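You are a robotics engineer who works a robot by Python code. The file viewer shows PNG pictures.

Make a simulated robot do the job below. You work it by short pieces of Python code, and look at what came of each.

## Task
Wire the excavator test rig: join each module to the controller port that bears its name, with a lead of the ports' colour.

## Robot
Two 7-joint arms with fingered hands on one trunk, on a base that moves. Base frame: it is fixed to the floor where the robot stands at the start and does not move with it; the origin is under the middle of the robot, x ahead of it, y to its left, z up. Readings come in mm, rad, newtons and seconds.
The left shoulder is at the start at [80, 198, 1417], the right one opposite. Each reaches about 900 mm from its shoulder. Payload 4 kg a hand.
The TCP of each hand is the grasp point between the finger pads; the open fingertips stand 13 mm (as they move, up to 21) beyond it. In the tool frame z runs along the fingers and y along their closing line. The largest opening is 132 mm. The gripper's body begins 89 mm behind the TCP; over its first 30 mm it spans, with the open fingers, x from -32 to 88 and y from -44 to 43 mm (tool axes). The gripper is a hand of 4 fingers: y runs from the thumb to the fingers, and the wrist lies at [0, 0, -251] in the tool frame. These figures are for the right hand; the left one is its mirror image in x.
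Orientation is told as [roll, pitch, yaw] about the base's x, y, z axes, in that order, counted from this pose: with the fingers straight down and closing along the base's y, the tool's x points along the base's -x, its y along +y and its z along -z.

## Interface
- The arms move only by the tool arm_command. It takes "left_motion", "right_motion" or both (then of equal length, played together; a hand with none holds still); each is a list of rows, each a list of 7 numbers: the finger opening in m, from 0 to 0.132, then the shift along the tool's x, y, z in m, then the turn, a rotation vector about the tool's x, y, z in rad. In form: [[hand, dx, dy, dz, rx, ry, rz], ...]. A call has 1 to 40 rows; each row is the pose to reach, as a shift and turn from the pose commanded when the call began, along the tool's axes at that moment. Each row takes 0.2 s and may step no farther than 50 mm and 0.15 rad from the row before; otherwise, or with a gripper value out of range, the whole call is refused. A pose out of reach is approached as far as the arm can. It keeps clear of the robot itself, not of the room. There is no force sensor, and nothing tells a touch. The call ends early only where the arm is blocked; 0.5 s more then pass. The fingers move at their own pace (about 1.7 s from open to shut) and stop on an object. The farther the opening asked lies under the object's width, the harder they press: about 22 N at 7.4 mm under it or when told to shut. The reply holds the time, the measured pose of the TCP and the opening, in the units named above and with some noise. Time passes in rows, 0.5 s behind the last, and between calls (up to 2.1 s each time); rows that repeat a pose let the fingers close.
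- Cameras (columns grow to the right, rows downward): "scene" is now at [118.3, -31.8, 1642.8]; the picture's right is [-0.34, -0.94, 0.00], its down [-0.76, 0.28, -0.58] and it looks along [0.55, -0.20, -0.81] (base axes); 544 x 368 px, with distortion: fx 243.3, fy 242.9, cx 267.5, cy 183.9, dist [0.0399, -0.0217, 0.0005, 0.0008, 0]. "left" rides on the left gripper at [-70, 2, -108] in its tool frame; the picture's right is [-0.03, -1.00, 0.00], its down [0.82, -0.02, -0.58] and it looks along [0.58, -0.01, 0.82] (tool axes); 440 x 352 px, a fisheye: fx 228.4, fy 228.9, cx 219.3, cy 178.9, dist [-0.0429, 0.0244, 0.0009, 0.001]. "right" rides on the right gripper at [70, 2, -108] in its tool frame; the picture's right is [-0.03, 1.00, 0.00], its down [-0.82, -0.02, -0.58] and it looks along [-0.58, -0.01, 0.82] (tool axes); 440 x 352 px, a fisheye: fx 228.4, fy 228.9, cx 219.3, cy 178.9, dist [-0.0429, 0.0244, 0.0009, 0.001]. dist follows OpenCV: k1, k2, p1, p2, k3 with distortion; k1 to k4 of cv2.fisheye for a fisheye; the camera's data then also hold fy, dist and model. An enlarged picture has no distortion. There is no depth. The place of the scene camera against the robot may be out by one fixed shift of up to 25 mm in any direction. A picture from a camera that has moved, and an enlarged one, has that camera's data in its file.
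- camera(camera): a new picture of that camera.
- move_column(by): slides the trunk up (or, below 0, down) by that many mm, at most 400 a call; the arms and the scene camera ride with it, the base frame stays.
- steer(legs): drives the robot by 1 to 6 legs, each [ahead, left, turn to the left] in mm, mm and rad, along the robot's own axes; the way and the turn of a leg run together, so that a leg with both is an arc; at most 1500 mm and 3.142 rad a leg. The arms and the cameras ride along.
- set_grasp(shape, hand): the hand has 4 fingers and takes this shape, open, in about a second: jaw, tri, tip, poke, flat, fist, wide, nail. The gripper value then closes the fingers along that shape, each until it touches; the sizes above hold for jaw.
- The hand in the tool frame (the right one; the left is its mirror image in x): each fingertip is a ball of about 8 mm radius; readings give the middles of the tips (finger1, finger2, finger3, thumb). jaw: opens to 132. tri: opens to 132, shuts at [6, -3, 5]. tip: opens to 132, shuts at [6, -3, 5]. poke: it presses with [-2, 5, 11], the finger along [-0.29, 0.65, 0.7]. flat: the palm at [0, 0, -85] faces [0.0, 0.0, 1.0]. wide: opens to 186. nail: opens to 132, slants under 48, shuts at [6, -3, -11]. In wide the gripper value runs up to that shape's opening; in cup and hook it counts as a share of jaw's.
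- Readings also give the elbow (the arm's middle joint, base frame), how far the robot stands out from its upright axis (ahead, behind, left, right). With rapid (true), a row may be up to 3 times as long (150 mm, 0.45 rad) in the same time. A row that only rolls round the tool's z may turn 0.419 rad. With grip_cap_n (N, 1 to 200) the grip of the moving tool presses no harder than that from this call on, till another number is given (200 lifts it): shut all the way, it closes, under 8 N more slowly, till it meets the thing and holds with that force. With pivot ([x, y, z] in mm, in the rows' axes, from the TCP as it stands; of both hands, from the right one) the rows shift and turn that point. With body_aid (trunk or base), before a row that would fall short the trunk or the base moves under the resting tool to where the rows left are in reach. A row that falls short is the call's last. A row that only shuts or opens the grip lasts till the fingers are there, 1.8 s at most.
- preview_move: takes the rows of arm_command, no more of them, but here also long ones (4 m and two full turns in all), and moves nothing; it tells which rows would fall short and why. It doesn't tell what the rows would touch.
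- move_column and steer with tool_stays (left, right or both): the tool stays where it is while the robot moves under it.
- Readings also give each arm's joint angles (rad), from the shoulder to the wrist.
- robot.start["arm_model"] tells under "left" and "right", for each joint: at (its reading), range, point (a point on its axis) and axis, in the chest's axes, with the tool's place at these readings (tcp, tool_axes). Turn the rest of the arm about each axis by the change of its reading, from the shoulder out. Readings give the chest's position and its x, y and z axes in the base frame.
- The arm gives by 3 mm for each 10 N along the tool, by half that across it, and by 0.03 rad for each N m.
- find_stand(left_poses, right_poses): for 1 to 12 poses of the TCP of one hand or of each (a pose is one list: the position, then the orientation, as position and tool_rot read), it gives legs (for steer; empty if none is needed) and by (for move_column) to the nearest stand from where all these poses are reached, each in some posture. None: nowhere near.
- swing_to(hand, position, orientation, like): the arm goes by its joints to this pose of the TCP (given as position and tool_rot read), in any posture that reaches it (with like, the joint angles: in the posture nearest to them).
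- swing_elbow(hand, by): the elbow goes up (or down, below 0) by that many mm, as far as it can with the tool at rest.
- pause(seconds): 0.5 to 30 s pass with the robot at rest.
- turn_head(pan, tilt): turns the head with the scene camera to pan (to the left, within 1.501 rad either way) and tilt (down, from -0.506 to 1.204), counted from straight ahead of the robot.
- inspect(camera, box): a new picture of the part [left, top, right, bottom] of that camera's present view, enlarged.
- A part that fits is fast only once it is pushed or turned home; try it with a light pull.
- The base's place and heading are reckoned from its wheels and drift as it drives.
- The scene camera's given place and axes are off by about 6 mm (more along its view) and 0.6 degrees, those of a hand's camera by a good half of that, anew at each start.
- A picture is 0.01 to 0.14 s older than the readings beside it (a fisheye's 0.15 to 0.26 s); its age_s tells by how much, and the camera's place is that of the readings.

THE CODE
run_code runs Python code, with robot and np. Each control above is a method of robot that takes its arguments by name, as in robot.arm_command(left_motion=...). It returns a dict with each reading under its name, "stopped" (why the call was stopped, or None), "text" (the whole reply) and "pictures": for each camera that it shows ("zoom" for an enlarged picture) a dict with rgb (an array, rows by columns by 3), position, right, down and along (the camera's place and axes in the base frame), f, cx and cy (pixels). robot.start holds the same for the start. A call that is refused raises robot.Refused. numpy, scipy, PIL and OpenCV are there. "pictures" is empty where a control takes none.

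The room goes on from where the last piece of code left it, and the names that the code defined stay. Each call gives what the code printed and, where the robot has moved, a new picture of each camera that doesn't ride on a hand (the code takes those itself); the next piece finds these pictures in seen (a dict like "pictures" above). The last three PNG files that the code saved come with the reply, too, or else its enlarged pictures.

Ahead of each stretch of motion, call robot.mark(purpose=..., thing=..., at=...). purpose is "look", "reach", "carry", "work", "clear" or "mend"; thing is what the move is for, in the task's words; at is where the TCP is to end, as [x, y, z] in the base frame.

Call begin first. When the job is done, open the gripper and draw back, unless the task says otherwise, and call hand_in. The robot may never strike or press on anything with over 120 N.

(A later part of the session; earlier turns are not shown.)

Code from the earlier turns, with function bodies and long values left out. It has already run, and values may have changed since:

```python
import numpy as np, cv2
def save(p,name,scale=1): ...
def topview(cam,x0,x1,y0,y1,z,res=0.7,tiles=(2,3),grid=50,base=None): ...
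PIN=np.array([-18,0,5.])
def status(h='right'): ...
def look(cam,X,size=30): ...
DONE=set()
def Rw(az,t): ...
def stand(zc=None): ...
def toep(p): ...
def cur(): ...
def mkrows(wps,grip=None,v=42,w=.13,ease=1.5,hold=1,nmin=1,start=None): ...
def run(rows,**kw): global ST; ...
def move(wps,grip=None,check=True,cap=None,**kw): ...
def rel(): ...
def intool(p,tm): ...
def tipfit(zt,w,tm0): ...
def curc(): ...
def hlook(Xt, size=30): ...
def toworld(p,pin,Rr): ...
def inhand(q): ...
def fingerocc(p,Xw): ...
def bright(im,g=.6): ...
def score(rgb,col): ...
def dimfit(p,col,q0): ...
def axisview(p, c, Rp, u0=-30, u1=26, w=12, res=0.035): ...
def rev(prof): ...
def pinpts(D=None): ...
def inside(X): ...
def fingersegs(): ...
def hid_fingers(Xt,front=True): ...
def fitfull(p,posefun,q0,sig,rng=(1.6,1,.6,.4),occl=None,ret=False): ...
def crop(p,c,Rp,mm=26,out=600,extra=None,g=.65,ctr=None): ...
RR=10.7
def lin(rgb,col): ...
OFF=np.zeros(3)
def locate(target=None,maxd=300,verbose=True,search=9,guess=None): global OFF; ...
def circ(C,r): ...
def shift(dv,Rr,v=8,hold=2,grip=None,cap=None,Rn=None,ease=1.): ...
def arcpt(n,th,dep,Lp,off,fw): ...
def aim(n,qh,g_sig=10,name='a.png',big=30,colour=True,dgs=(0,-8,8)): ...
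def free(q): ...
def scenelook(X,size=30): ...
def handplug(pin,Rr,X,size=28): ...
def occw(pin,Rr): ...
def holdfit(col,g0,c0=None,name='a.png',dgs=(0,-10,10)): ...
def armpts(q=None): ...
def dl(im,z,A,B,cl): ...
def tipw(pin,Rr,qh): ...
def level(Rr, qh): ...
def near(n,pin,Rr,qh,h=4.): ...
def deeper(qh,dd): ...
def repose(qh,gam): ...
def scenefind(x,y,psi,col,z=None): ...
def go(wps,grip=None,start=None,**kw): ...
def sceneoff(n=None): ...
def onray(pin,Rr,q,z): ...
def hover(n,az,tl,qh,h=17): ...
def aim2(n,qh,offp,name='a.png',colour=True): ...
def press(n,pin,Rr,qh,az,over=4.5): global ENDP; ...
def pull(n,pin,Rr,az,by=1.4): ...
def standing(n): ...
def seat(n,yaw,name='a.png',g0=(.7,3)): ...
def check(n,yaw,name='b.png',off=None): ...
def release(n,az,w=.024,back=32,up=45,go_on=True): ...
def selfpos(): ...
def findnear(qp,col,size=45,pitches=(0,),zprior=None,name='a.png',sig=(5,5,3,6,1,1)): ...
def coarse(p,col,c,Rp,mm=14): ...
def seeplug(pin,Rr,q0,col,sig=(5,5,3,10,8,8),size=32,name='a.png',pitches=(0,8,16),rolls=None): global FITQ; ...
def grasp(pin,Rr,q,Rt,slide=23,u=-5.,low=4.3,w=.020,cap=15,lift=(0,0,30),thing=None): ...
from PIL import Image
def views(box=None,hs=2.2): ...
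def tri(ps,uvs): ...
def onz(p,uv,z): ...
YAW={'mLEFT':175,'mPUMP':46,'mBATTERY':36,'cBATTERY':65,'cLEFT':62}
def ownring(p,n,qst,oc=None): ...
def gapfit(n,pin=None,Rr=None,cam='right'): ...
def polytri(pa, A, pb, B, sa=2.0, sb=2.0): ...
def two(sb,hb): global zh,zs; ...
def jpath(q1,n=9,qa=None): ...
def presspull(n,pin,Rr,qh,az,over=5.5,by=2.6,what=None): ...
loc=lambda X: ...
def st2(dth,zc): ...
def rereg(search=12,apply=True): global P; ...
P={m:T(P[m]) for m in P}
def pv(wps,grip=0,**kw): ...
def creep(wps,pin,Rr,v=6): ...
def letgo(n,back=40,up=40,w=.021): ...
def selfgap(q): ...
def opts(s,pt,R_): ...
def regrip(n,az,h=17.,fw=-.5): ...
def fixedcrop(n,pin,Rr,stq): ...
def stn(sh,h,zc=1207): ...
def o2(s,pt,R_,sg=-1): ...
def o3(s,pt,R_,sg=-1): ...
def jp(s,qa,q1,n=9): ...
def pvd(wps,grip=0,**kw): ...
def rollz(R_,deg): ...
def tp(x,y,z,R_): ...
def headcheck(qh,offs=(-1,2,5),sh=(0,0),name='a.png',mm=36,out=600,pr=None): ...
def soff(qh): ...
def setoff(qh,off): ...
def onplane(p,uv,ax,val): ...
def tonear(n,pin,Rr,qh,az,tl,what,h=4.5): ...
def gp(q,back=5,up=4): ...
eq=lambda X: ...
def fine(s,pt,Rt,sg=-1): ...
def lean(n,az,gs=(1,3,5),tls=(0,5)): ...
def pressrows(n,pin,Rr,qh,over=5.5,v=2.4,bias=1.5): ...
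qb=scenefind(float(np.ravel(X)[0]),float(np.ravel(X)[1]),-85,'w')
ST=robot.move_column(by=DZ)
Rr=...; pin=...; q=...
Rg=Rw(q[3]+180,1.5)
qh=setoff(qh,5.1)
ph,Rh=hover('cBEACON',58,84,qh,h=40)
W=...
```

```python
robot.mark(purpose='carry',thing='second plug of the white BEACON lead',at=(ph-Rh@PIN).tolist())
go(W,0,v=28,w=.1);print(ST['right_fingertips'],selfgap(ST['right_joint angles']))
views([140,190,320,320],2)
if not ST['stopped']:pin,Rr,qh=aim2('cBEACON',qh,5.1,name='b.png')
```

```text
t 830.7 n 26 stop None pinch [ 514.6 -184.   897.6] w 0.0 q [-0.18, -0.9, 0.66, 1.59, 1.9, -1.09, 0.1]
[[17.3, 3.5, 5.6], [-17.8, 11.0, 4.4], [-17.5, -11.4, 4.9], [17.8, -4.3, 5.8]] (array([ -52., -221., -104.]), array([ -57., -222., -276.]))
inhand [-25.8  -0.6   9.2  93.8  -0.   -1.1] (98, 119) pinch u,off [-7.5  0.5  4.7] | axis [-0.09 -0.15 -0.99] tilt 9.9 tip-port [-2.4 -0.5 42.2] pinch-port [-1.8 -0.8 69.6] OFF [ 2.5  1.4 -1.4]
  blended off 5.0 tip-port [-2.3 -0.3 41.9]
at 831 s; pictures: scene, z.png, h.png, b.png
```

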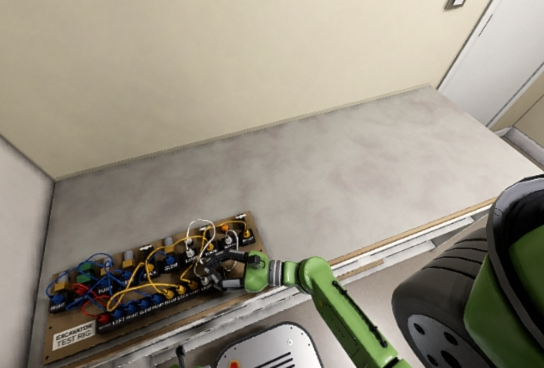

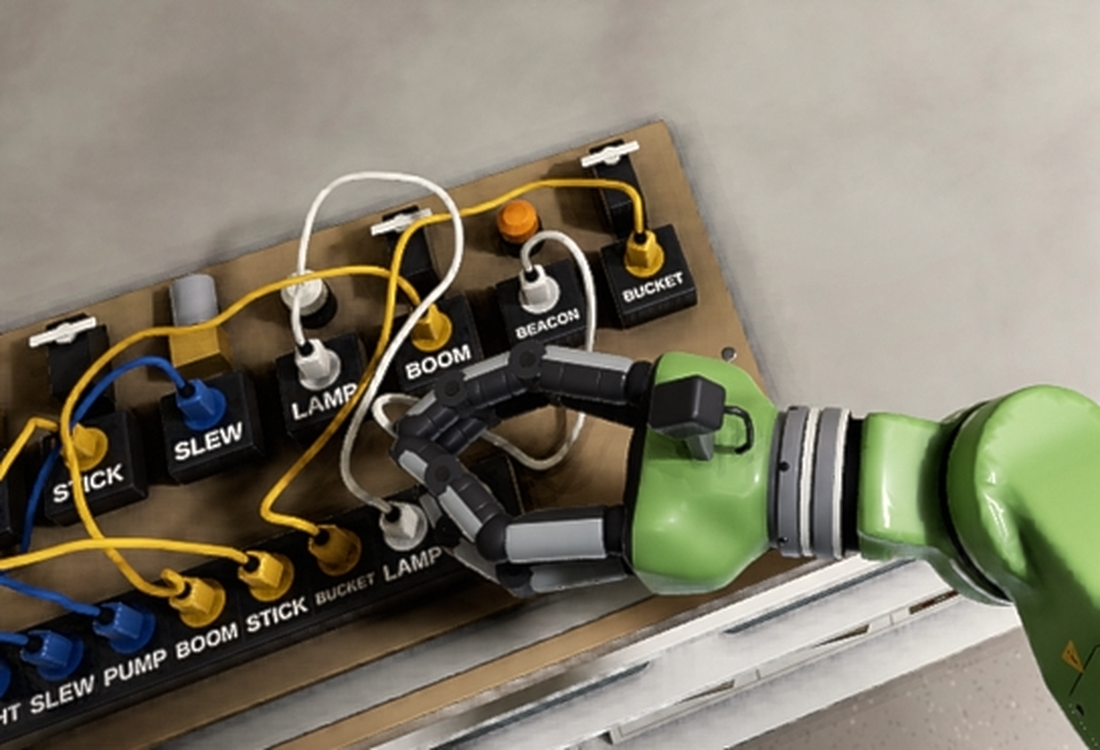

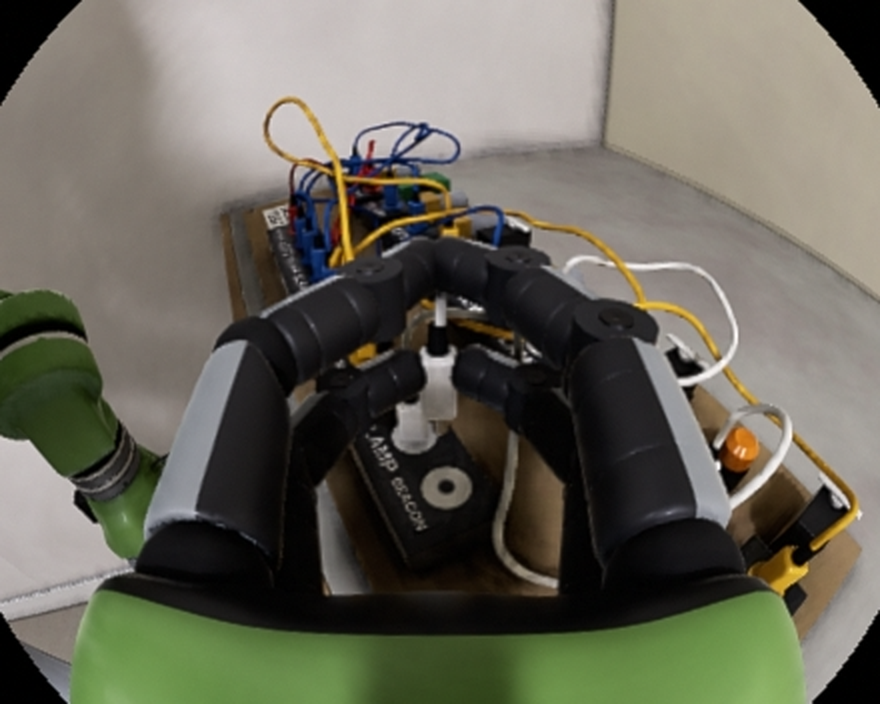

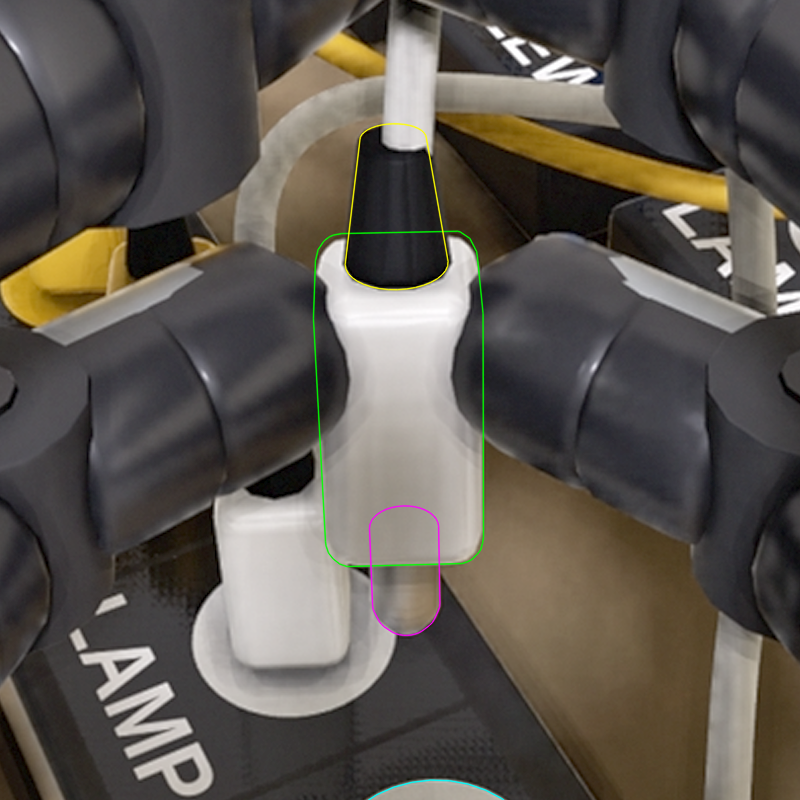

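```python
tonear('cBEACON',pin,Rr,qh,58,85,'second plug of the white BEACON lead',h=5)
pin,Rr,qh=aim2('cBEACON',qh,5.0,colour=False)
views([170,220,280,305],2)
```

```text
[ 517.1 -184.2  861.7] [-0.08 -0.13 -0.99]
t 832.3 n 7 stop None pinch [ 516.6 -186.   860.8] w 0.0 q [-0.18, -0.81, 0.57, 1.48, 2.0, -1.1, -0.04]
inhand [-25.5  -0.6   8.8  93.7  -0.2  -0.8] (103, 118) pinch u,off [-7.3  0.5  4.3] | axis [-0.09 -0.13 -0.99] tilt 8.8 tip-port [-0.3 -0.8  4.8] pinch-port [ 0.2 -1.3 31.9] OFF [ 1.8  1.  -1.7]
  blended off 4.8 tip-port [-0.1 -0.4  4.4]
at 832 s; pictures: scene, a.png, z.png, h.png
```

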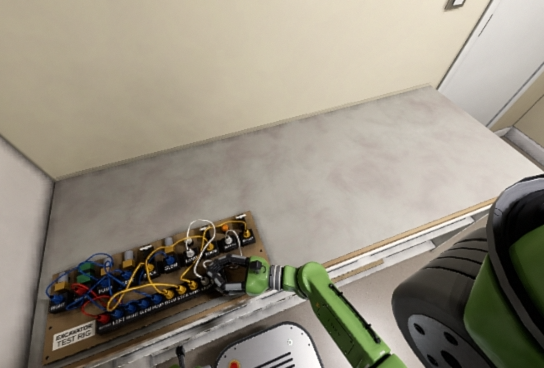

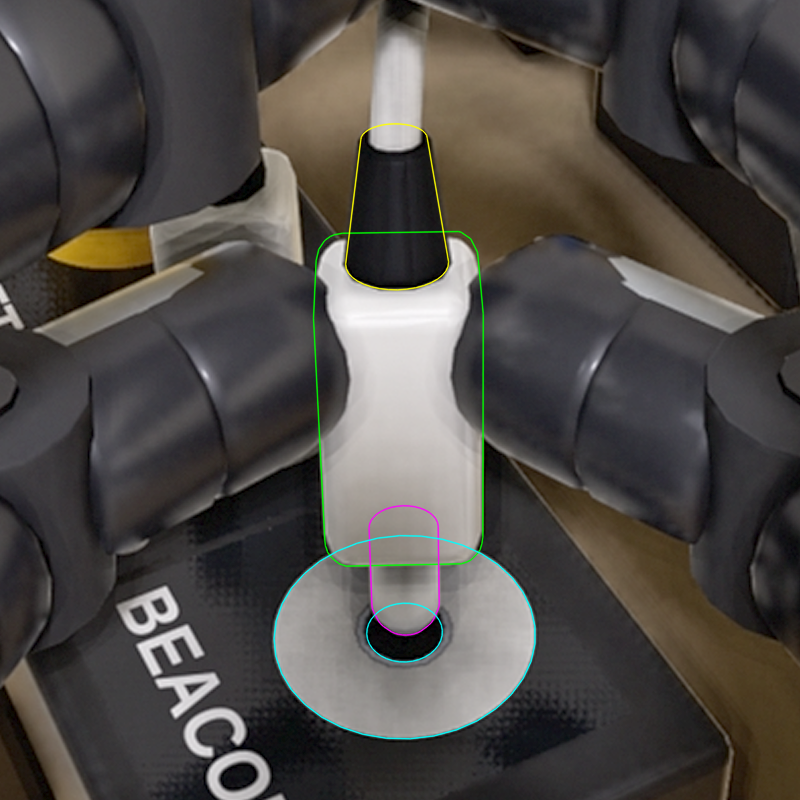

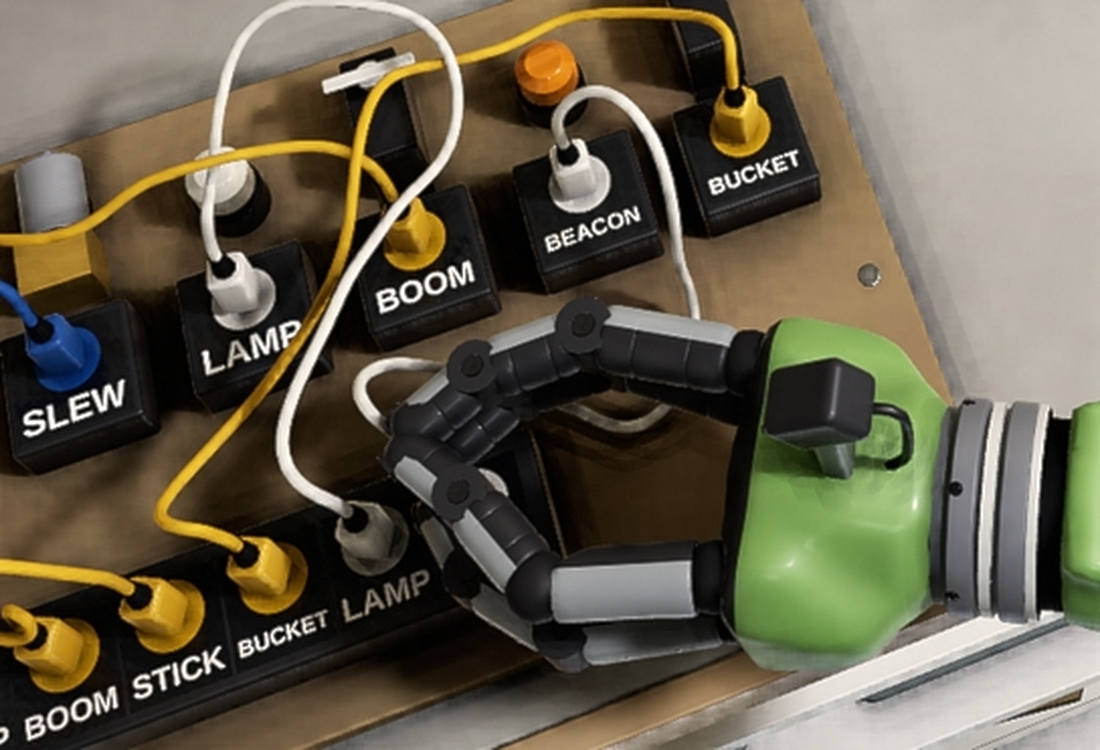

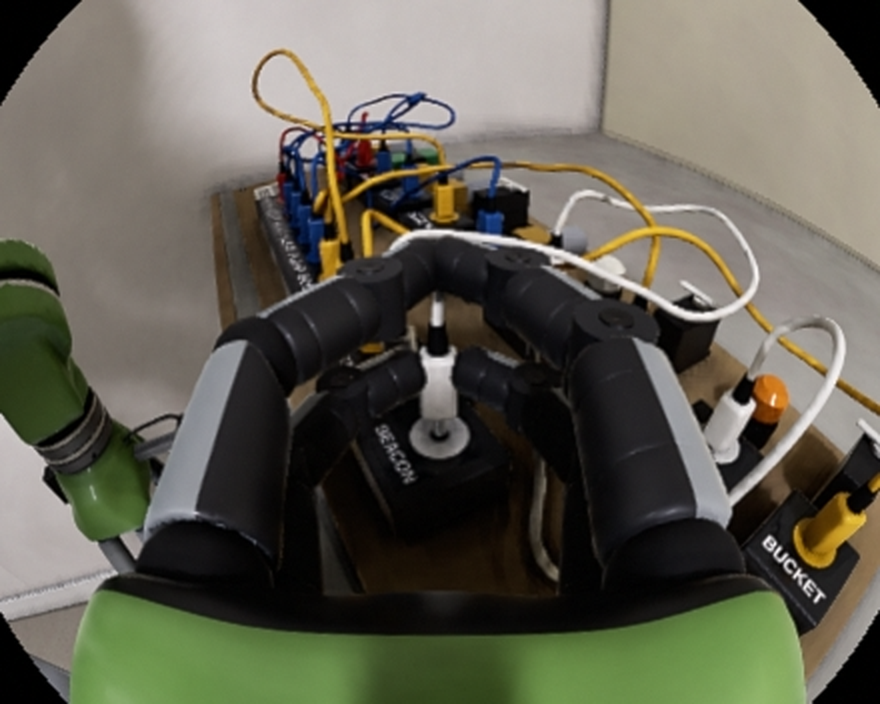

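```python
qh=setoff(qh,5.0)
g,pin,Rr=presspull('cBEACON',pin,Rr,qh,58,over=5.5,by=3.,what='white plug in the controller port BEACON')
```

```text
t 834.7 n 11 stop None pinch [ 514.  -188.4  850. ] w 0.0 q [-0.16, -0.77, 0.53, 1.45, 2.04, -1.14, -0.08]
seat gap 0.88 [58.2 -1.9  1.7] (79, 108) pinch-port [-1.8 -4.5 20.7]
short of command [1.2 1.3 5.6] [[17.3, 3.5, 5.6], [-17.3, 9.8, 4.6], [-17.5, -11.4, 4.9], [18.3, -3.6, 5.0]]
t 836.0 n 6 stop None pinch [ 514.6 -188.3  850.6] w 0.0 q [-0.16, -0.79, 0.55, 1.47, 2.02, -1.12, -0.06]
seat gap 0.66 [57.7 -2.5  1.4] (74, 105) pinch-port [-2.5 -4.8 22.5]
pull mm 1.17 hand rose 1.83
at 836 s; pictures: scene, b.png
```

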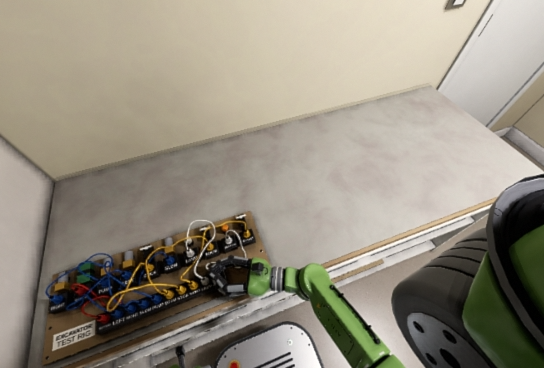

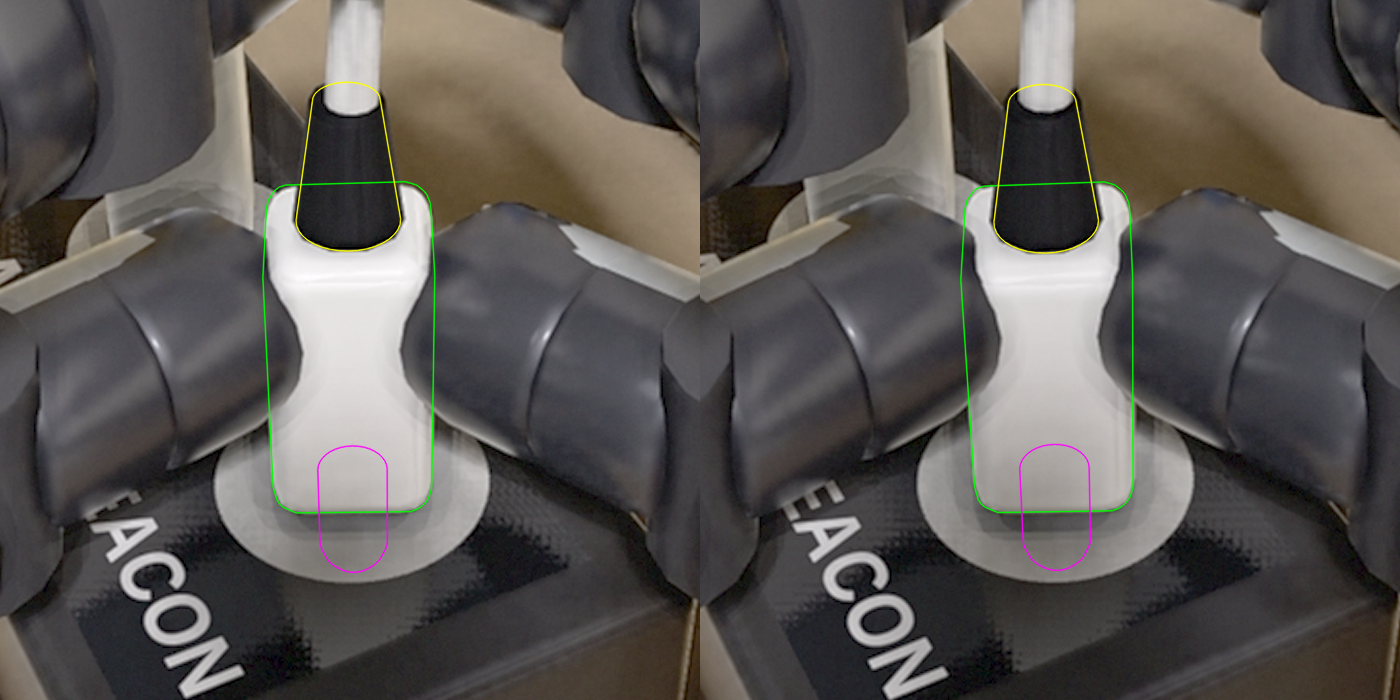

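```python
p,Rc_=cur();zt=Rc_[:,2];e=p-zt*27+[0,0,10];DZ=95
rows=[[.024,0,0,0,0,0,0]]*2+mkrows([(p-zt*17+[0,0,3],Rc_),(e,Rc_)],grip=.024,v=18,hold=0,ease=1)
t=robot.preview_move(right_motion=rows)['text'];print(t[:200]);assert 'every row' in t
DONE.add('cBEACON')
robot.mark(purpose='clear',thing='white plug in the controller port BEACON',at=(e+[0,0,DZ]-Rc_@PIN).tolist())
run(rows)
views([170,220,280,305],2)
```

```text
every row is in reach
right fingertips at the last pose, as now bent (base frame): [[504.0, -210.0, 900.0], [508.0, -217.0, 864.0], [490.0, -206.0, 864.0], [497.0, -207.0, 900.0]]
t 838.1 n 5 stop None pinch [ 498.5 -212.1  862.7] w 24.4 q [0.0, -0.86, 0.56, 1.52, 2.01, -1.31, 0.03]
at 838 s; pictures: scene, z.png, h.png
```

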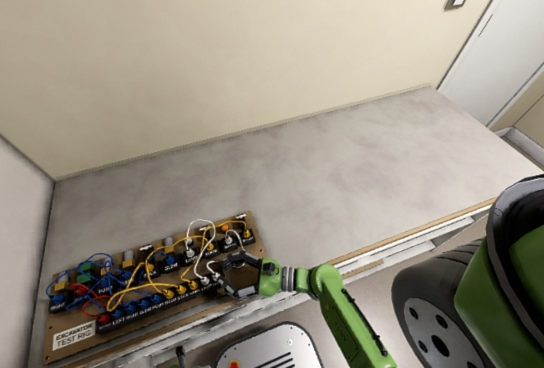

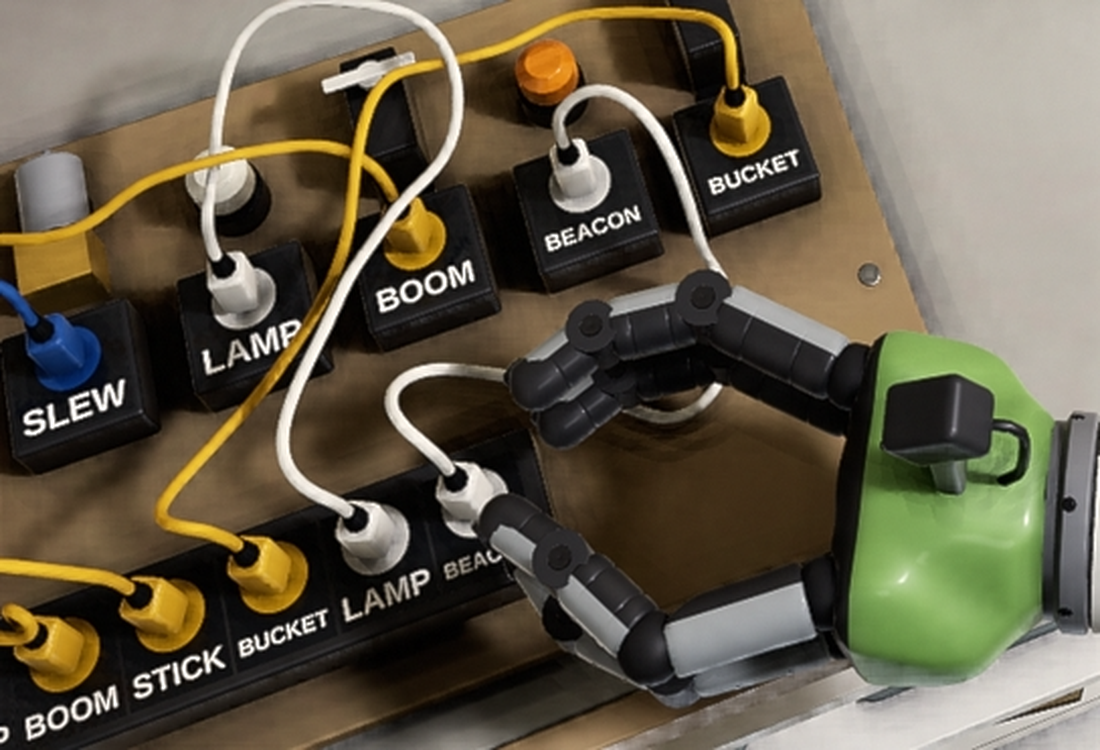

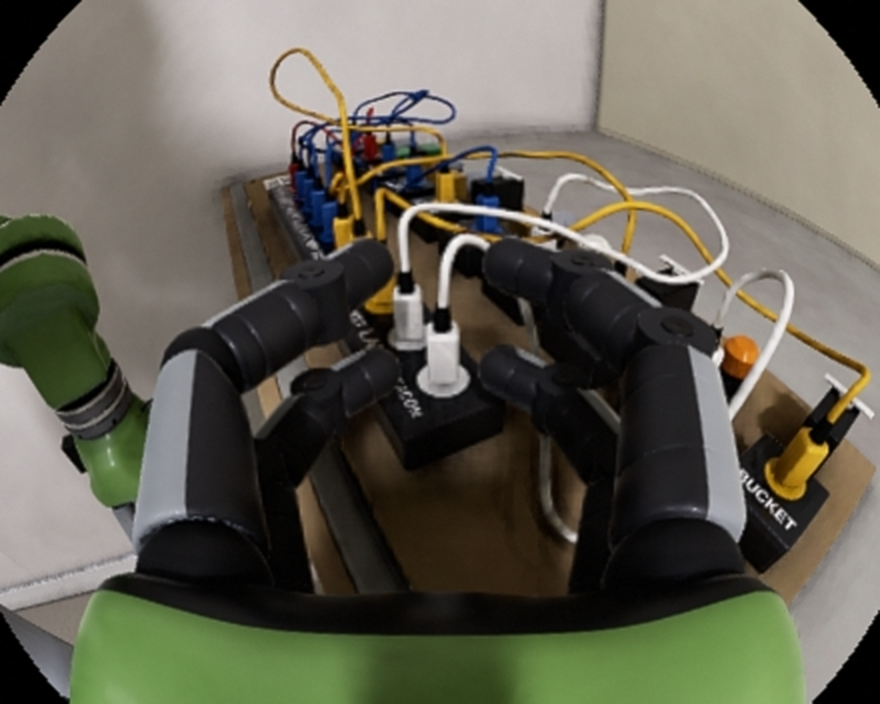

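```python
ST=robot.move_column(by=DZ);status()
im,out,xs,ys=topview('scene',470,760,-360,310,850,res=.36,tiles=(2,5),grid=0);Image.fromarray(bright(out,.75)).save('a.png')
for n in P:
    try:gapfit(n,cam='scene')
    except Exception as ex:print(n,'err',ex)
```

```text
t 839.9 stop None right [496.6, -213.8, 975.2] [0.017, 1.484, -2.112] w 24.4 q [-0.003, -0.843, 0.548, 1.518, 2.014, -1.307, 0.017]
mRIGHT scene gap 1.07 [1.1 1.2 1.1] (109, 137) ring pts 86 elev 55 dist 997
mBATTERY scene gap 0.67 [31.3  0.5 -0.7] (111, 137) ring pts 65 elev 57 dist 970
mPUMP scene gap 1.90 [42.6 -0.8 -1.1] (87, 137) ring pts 79 elev 59 dist 946
mLEFT scene gap 0.93 [174.7  -0.1  -0.8] (112, 126) ring pts 85 elev 62 dist 926
mSTICK scene gap 0.87 [75.  -1.7  0.5] (80, 133) ring pts 76 elev 64 dist 908
mSLEW scene gap 1.32 [-8.9  0.3  0.4] (114, 126) ring pts 83 elev 66 dist 894
mLAMP scene gap 1.33 [-14.5   0.7   1.9] (106, 127) ring pts 86 elev 67 dist 884
mBOOM scene gap 1.69 [-32.8   0.    0.9] (89, 132) ring pts 78 elev 68 dist 877
mBEACON scene gap 0.14 [171.4  -1.2   0.2] (109, 123) ring pts 57 elev 69 dist 875
mBUCKET scene gap 0.66 [-48.4   0.2   0.4] (114, 123) ring pts 86 elev 68 dist 876
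cBATTERY scene gap 0.94 [64.2 -1.3  0.2] (119, 135) ring pts 91 elev 62 dist 919
cLEFT scene gap 1.16 [61.8 -0.5  0.4] (102, 135) ring pts 89 elev 64 dist 906
cRIGHT scene gap 1.59 [62.9 -1.   2.3] (114, 135) ring pts 84 elev 65 dist 895
cSLEW scene gap 0.99 [63.6 -1.4  0.7] (125, 134) ring pts 87 elev 67 dist 885
cPUMP scene gap 1.43 [64.4 -3.1  1.9] (123, 135) ring pts 87 elev 68 dist 876
cBOOM scene gap 0.72 [59.3 -0.9  0.4] (103, 132) ring pts 87 elev 70 dist 868
cSTICK scene gap 1.08 [59.  -3.1  1.2] (126, 134) ring pts 86 elev 71 dist 861
cBUCKET scene gap 1.86 [60.4 -2.5  2. ] (125, 131) ring pts 84 elev 72 dist 855
cLAMP scene gap 0.49 [59.  -1.5 -0. ] (126, 129) ring pts 84 elev 73 dist 851
cBEACON scene gap 0.83 [55.2 -3.2  1.5] (63, 130) ring pts 38 elev 74 dist 848
at 840 s; pictures: scene, a.png
```

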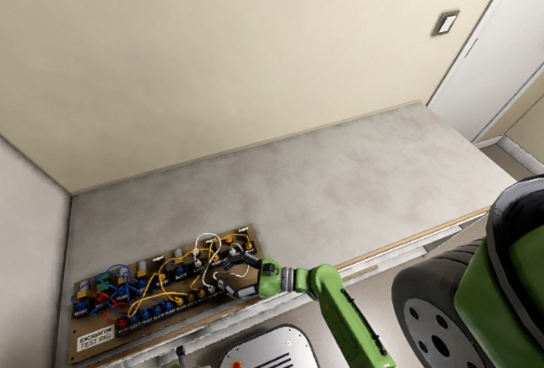

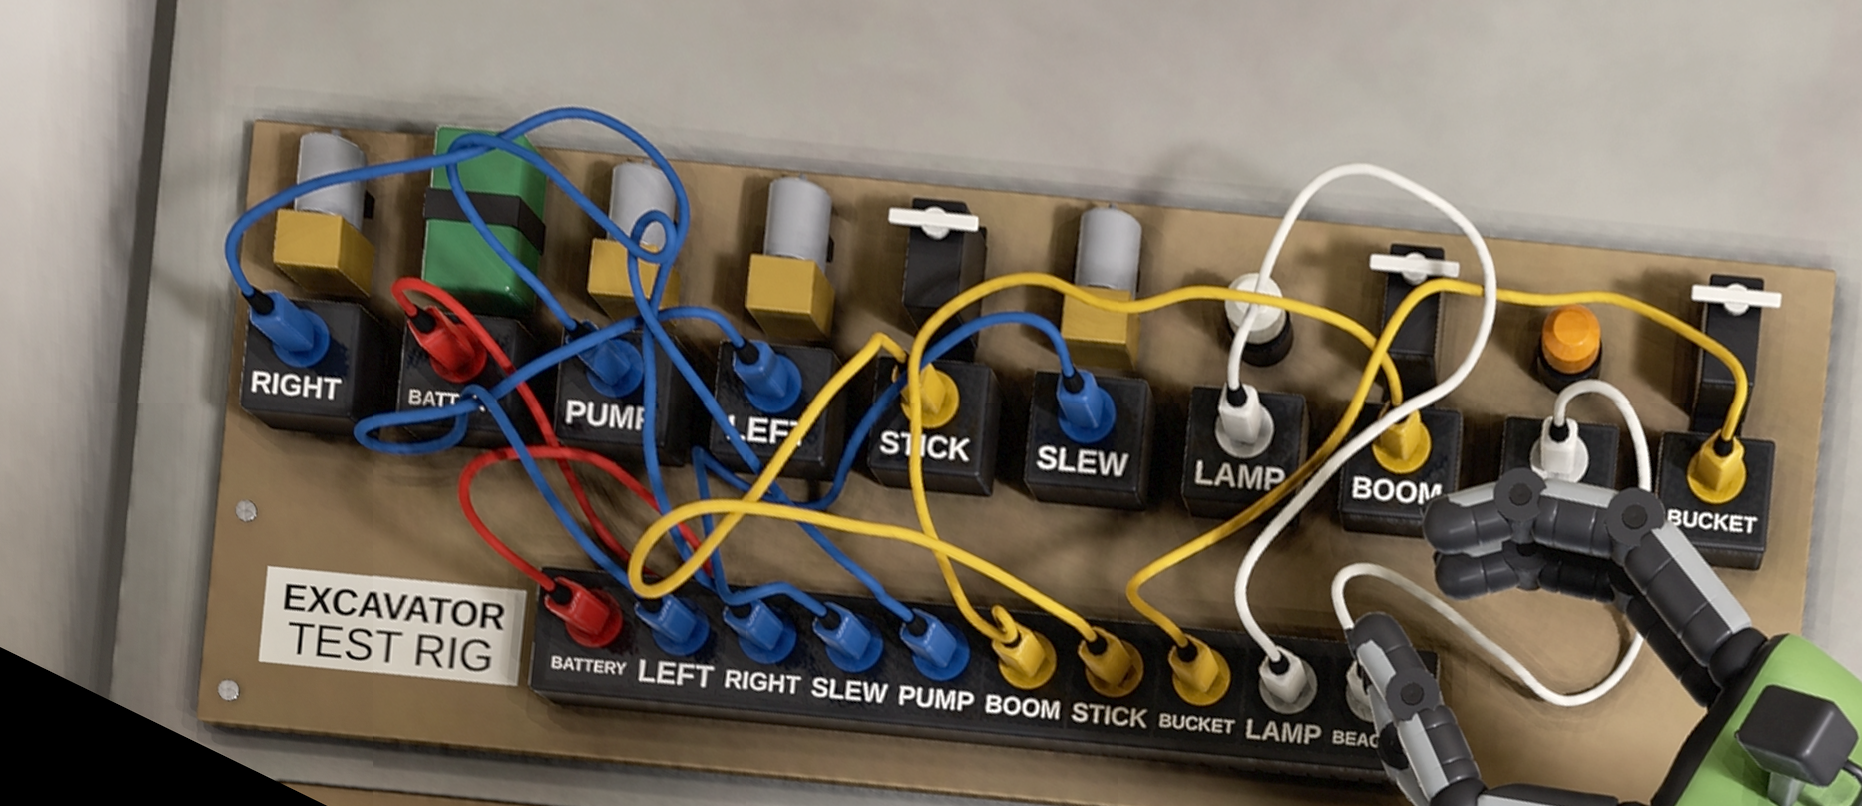

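```python
pin,Rr=curc();pin=pin+OFF
ims=[]
for n in ('cBEACON','cLAMP','cBUCKET','cSTICK','cPUMP','cRIGHT','mBOOM','mLAMP','mSLEW','mPUMP'):
    try:ims.append(cv2.resize(gapfit(n,pin,Rr),(380,380)))
    except Exception as ex:print(n,'err',ex);ims.append(np.zeros((380,380,3),np.uint8))
save(np.vstack([np.hstack(ims[:5]),np.hstack(ims[5:])]),'a.png')
views(None,2)
```

```text
cBEACON right gap 0.80 [58.1 -1.9  1.6] (126, 141) ring pts 92 elev 58 dist 262
cLAMP right gap 0.35 [58.2 -0.7 -0.3] (125, 141) ring pts 84 elev 53 dist 279
cBUCKET right gap 1.62 [59.6 -1.4  1.8] (116, 131) ring pts 61 elev 48 dist 298
cSTICK right gap 0.47 [59.3 -5.9 -6.3] (16, 28) ring pts 22 elev 44 dist 319
cPUMP right gap 2.24 [67.9  0.8 -0.7] (54, 148) ring pts 38 elev 37 dist 367
cRIGHT right gap -8.95 [49.3  0.5  2.4] (2, 61) ring pts 0 elev 32 dist 419
mBOOM right gap 1.80 [-33.4  -2.9  -2.9] (14, 33) ring pts 0 elev 49 dist 297
mLAMP right gap 0.69 [-11.8  -0.    1.8] (6, 7) ring pts 0 elev 43 dist 326
mSLEW right gap 1.23 [-8.7  1.4 -0.4] (97, 141) ring pts 63 elev 38 dist 362
mPUMP right gap 2.46 [45.6  2.8 -1.8] (95, 147) ring pts 45 elev 27 dist 497
at 840 s; pictures: a.png, h.png
```

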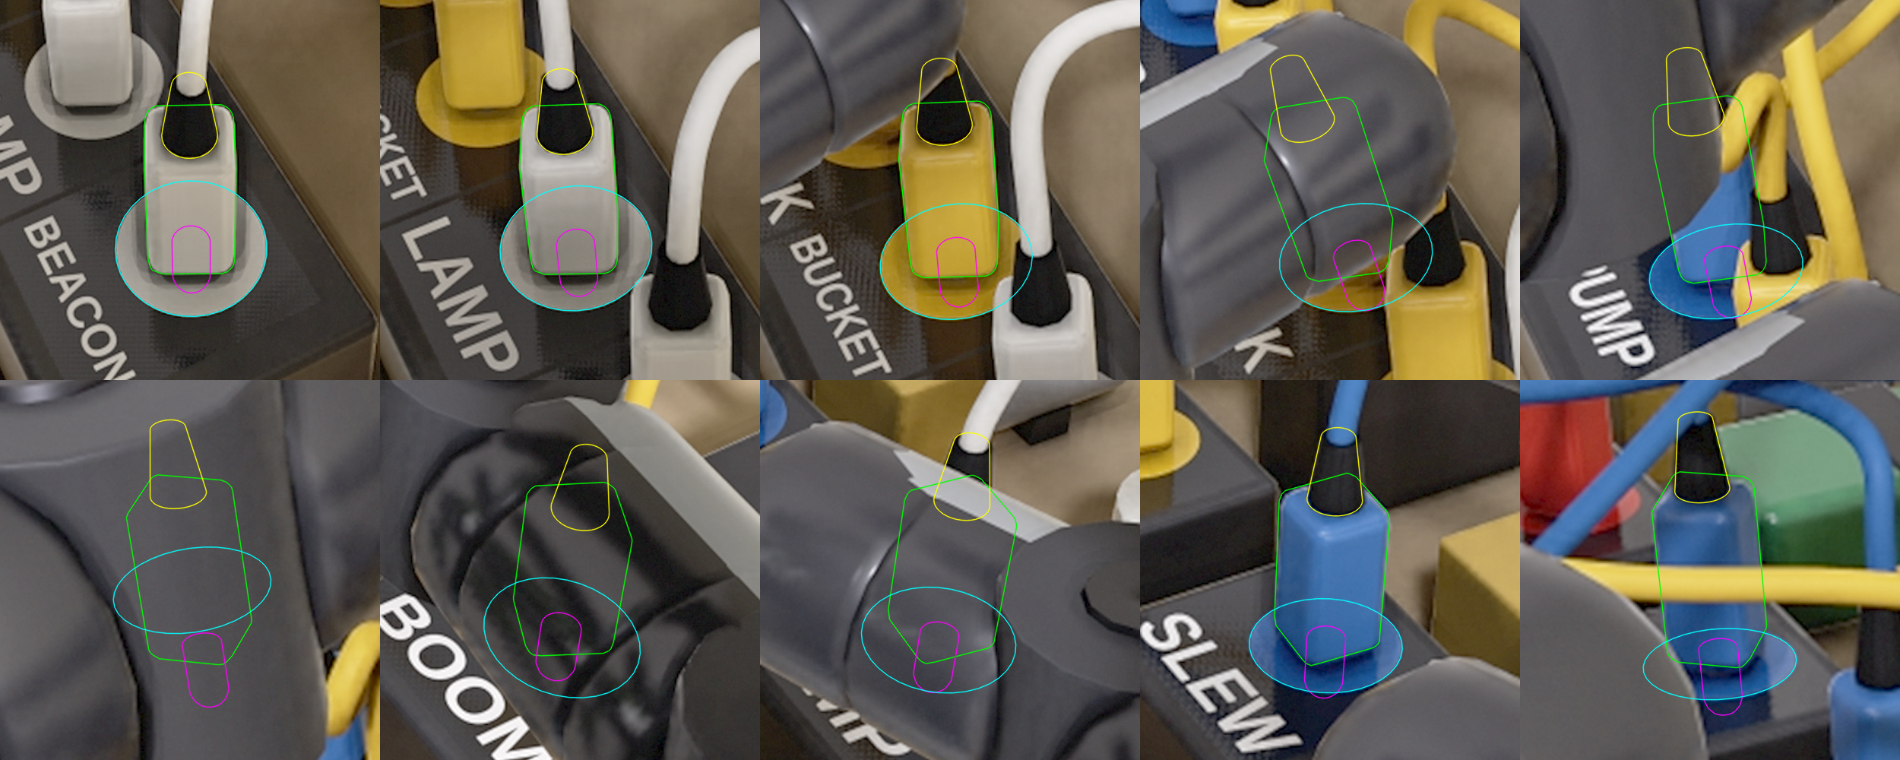

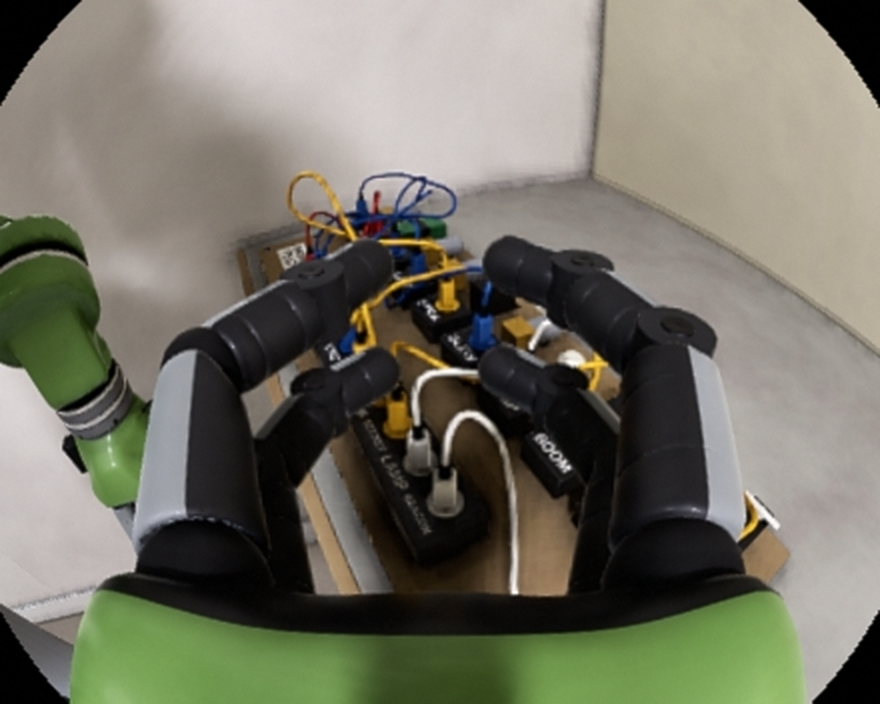

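```python
def avgpic(n,cam,N=6):
    ps=[dict(look('scene',P[n]+[0,0,13],26)) if cam=='scene' else dict(handplug(pin,Rr,P[n]+[0,0,13],26)) for _ in range(N)]
    p=ps[0];ref=cv2.cvtColor(np.asarray(p['rgb']),cv2.COLOR_RGB2GRAY).astype(np.float32);acc=np.asarray(p['rgb']).astype(np.float32);k=1
    for q_ in ps[1:]:
        im=np.asarray(q_['rgb']).astype(np.float32)
        if im.shape!=acc.shape:continue
        try:
            M=np.eye(2,3,dtype=np.float32);_,M=cv2.findTransformECC(ref,cv2.cvtColor(im,cv2.COLOR_RGB2GRAY),M,cv2.MOTION_AFFINE,(3,40,1e-5),None,3)
            acc+=cv2.warpAffine(im,M,ref.shape[::-1],flags=cv2.INTER_CUBIC+cv2.WARP_INVERSE_MAP,borderMode=cv2.BORDER_REPLICATE);k+=1
        except Exception as ex:pass
    p['rgb']=np.clip(acc/k,0,255).astype(np.uint8);return p
def gap2(n,cam,out=460):
    p=avgpic(n,cam);oc=occw(pin,Rr) if cam!='scene' else None;q=np.array([.8,YAW[n],0,0.])
    for it in range(3):
        off,m=ownring(p,n,q,oc)
        if off is not None:p['position']=p['position']-off
        os_=[fitfull(p,standing(n),[g,YAW[n],tx,0],[4,6,3,3],rng=(1.6,1.1,.7,.45),occl=oc) for g in(.5,2.2) for tx in(0,-2.5)];o=max(os_,key=lambda o:o[1]);q=o[0]
    print(n,cam,'gap %.2f'%q[0],q[1:].round(1),o[1:],m,[round(x[0][0],2) for x in os_])
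    c,Rp=standing(n)(q);return p,q,crop(p,c,Rp,mm=22,out=out,g=.55,extra=[circ(P[n],RR)])
R2={}
for n,cam in (('cBUCKET','right'),('cLAMP','right'),('cBEACON','right'),('mPUMP','right'),('cBUCKET','scene'),('cSTICK','scene'),('cPUMP','scene'),('cRIGHT','scene'),('mPUMP','scene'),('mBOOM','scene'),('mLAMP','scene'),('mSLEW','scene')):
    R2[n,cam]=gap2(n,cam)
v=[r[2] for r in R2.values()];save(np.vstack([np.hstack(v[i:i+4]) for i in (0,4,8)]),'a.png')
```

```text
cBUCKET right gap 1.70 [59.4 -1.2  1.7] (112, 130) 59 [np.float64(1.7), np.float64(1.7), np.float64(1.74), np.float64(1.72)]
cLAMP right gap 0.41 [58.3 -0.6 -0.4] (129, 141) 84 [np.float64(0.41), np.float64(0.4), np.float64(0.44), np.float64(0.43)]
cBEACON right gap 0.69 [58.3 -2.   1.6] (120, 140) 92 [np.float64(0.69), np.float64(0.68), np.float64(0.75), np.float64(0.66)]
mPUMP right gap 2.47 [45.6  2.8 -1.8] (95, 147) 48 [np.float64(0.11), np.float64(0.11), np.float64(2.3), np.float64(2.47)]
cBUCKET scene gap 1.83 [60.4 -2.5  2. ] (125, 131) 84 [np.float64(1.82), np.float64(1.8), np.float64(1.83), np.float64(1.8)]
cSTICK scene gap 1.03 [58.9 -3.1  1.2] (127, 134) 86 [np.float64(0.94), np.float64(0.95), np.float64(0.98), np.float64(1.03)]
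cPUMP scene gap 1.47 [64.5 -3.1  1.9] (125, 135) 87 [np.float64(1.47), np.float64(1.46), np.float64(1.47), np.float64(1.46)]
cRIGHT scene gap 1.58 [62.9 -1.   2.3] (115, 135) 85 [np.float64(1.6), np.float64(1.58), np.float64(1.6), np.float64(1.61)]
mPUMP scene gap 1.86 [42.7 -0.8 -1.2] (86, 137) 78 [np.float64(1.81), np.float64(1.85), np.float64(1.79), np.float64(1.86)]
mBOOM scene gap 1.61 [-31.8  -0.1   0.9] (86, 131) 78 [np.float64(1.57), np.float64(1.61), np.float64(1.68), np.float64(1.25)]
mLAMP scene gap 1.36 [-14.6   0.7   1.8] (106, 127) 86 [np.float64(1.26), np.float64(1.36), np.float64(1.32), np.float64(1.4)]
mSLEW scene gap 1.31 [-8.8  0.3  0.4] (116, 126) 84 [np.float64(1.33), np.float64(1.31), np.float64(1.3), np.float64(1.29)]
at 840 s; pictures: a.png
```

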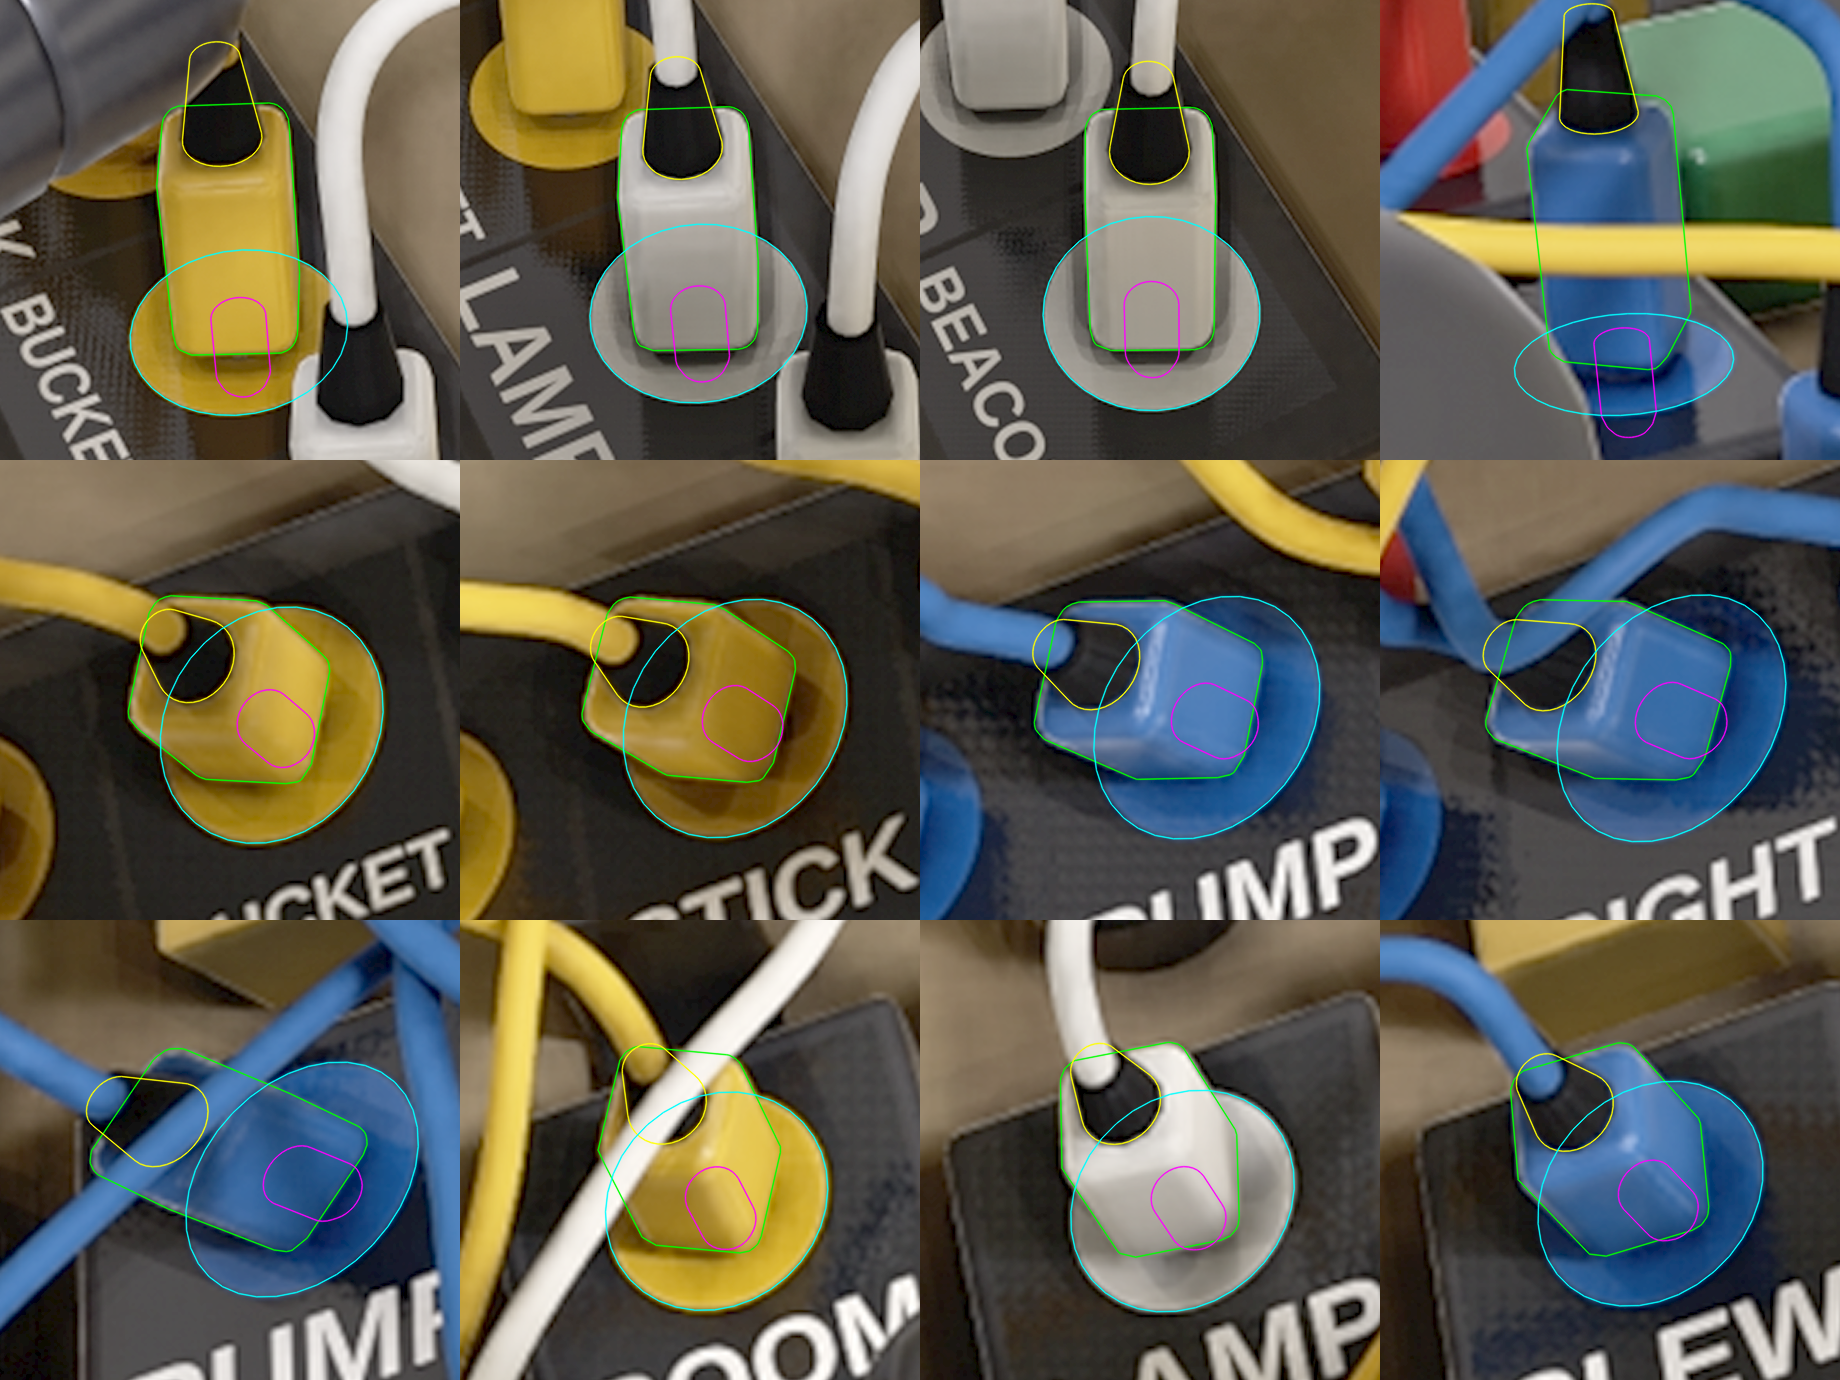

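```python
pin,Rr=curc();pin=pin+OFF;print(pin,cur()[0],OFF)
two([180,255,250,303],[170,140,290,260])
```

```text
[ 499.63 -210.29  956.68] [ 498.43 -210.91  956.83] [ 3.08  0.32 -1.57]
at 840 s; pictures: a.png
```

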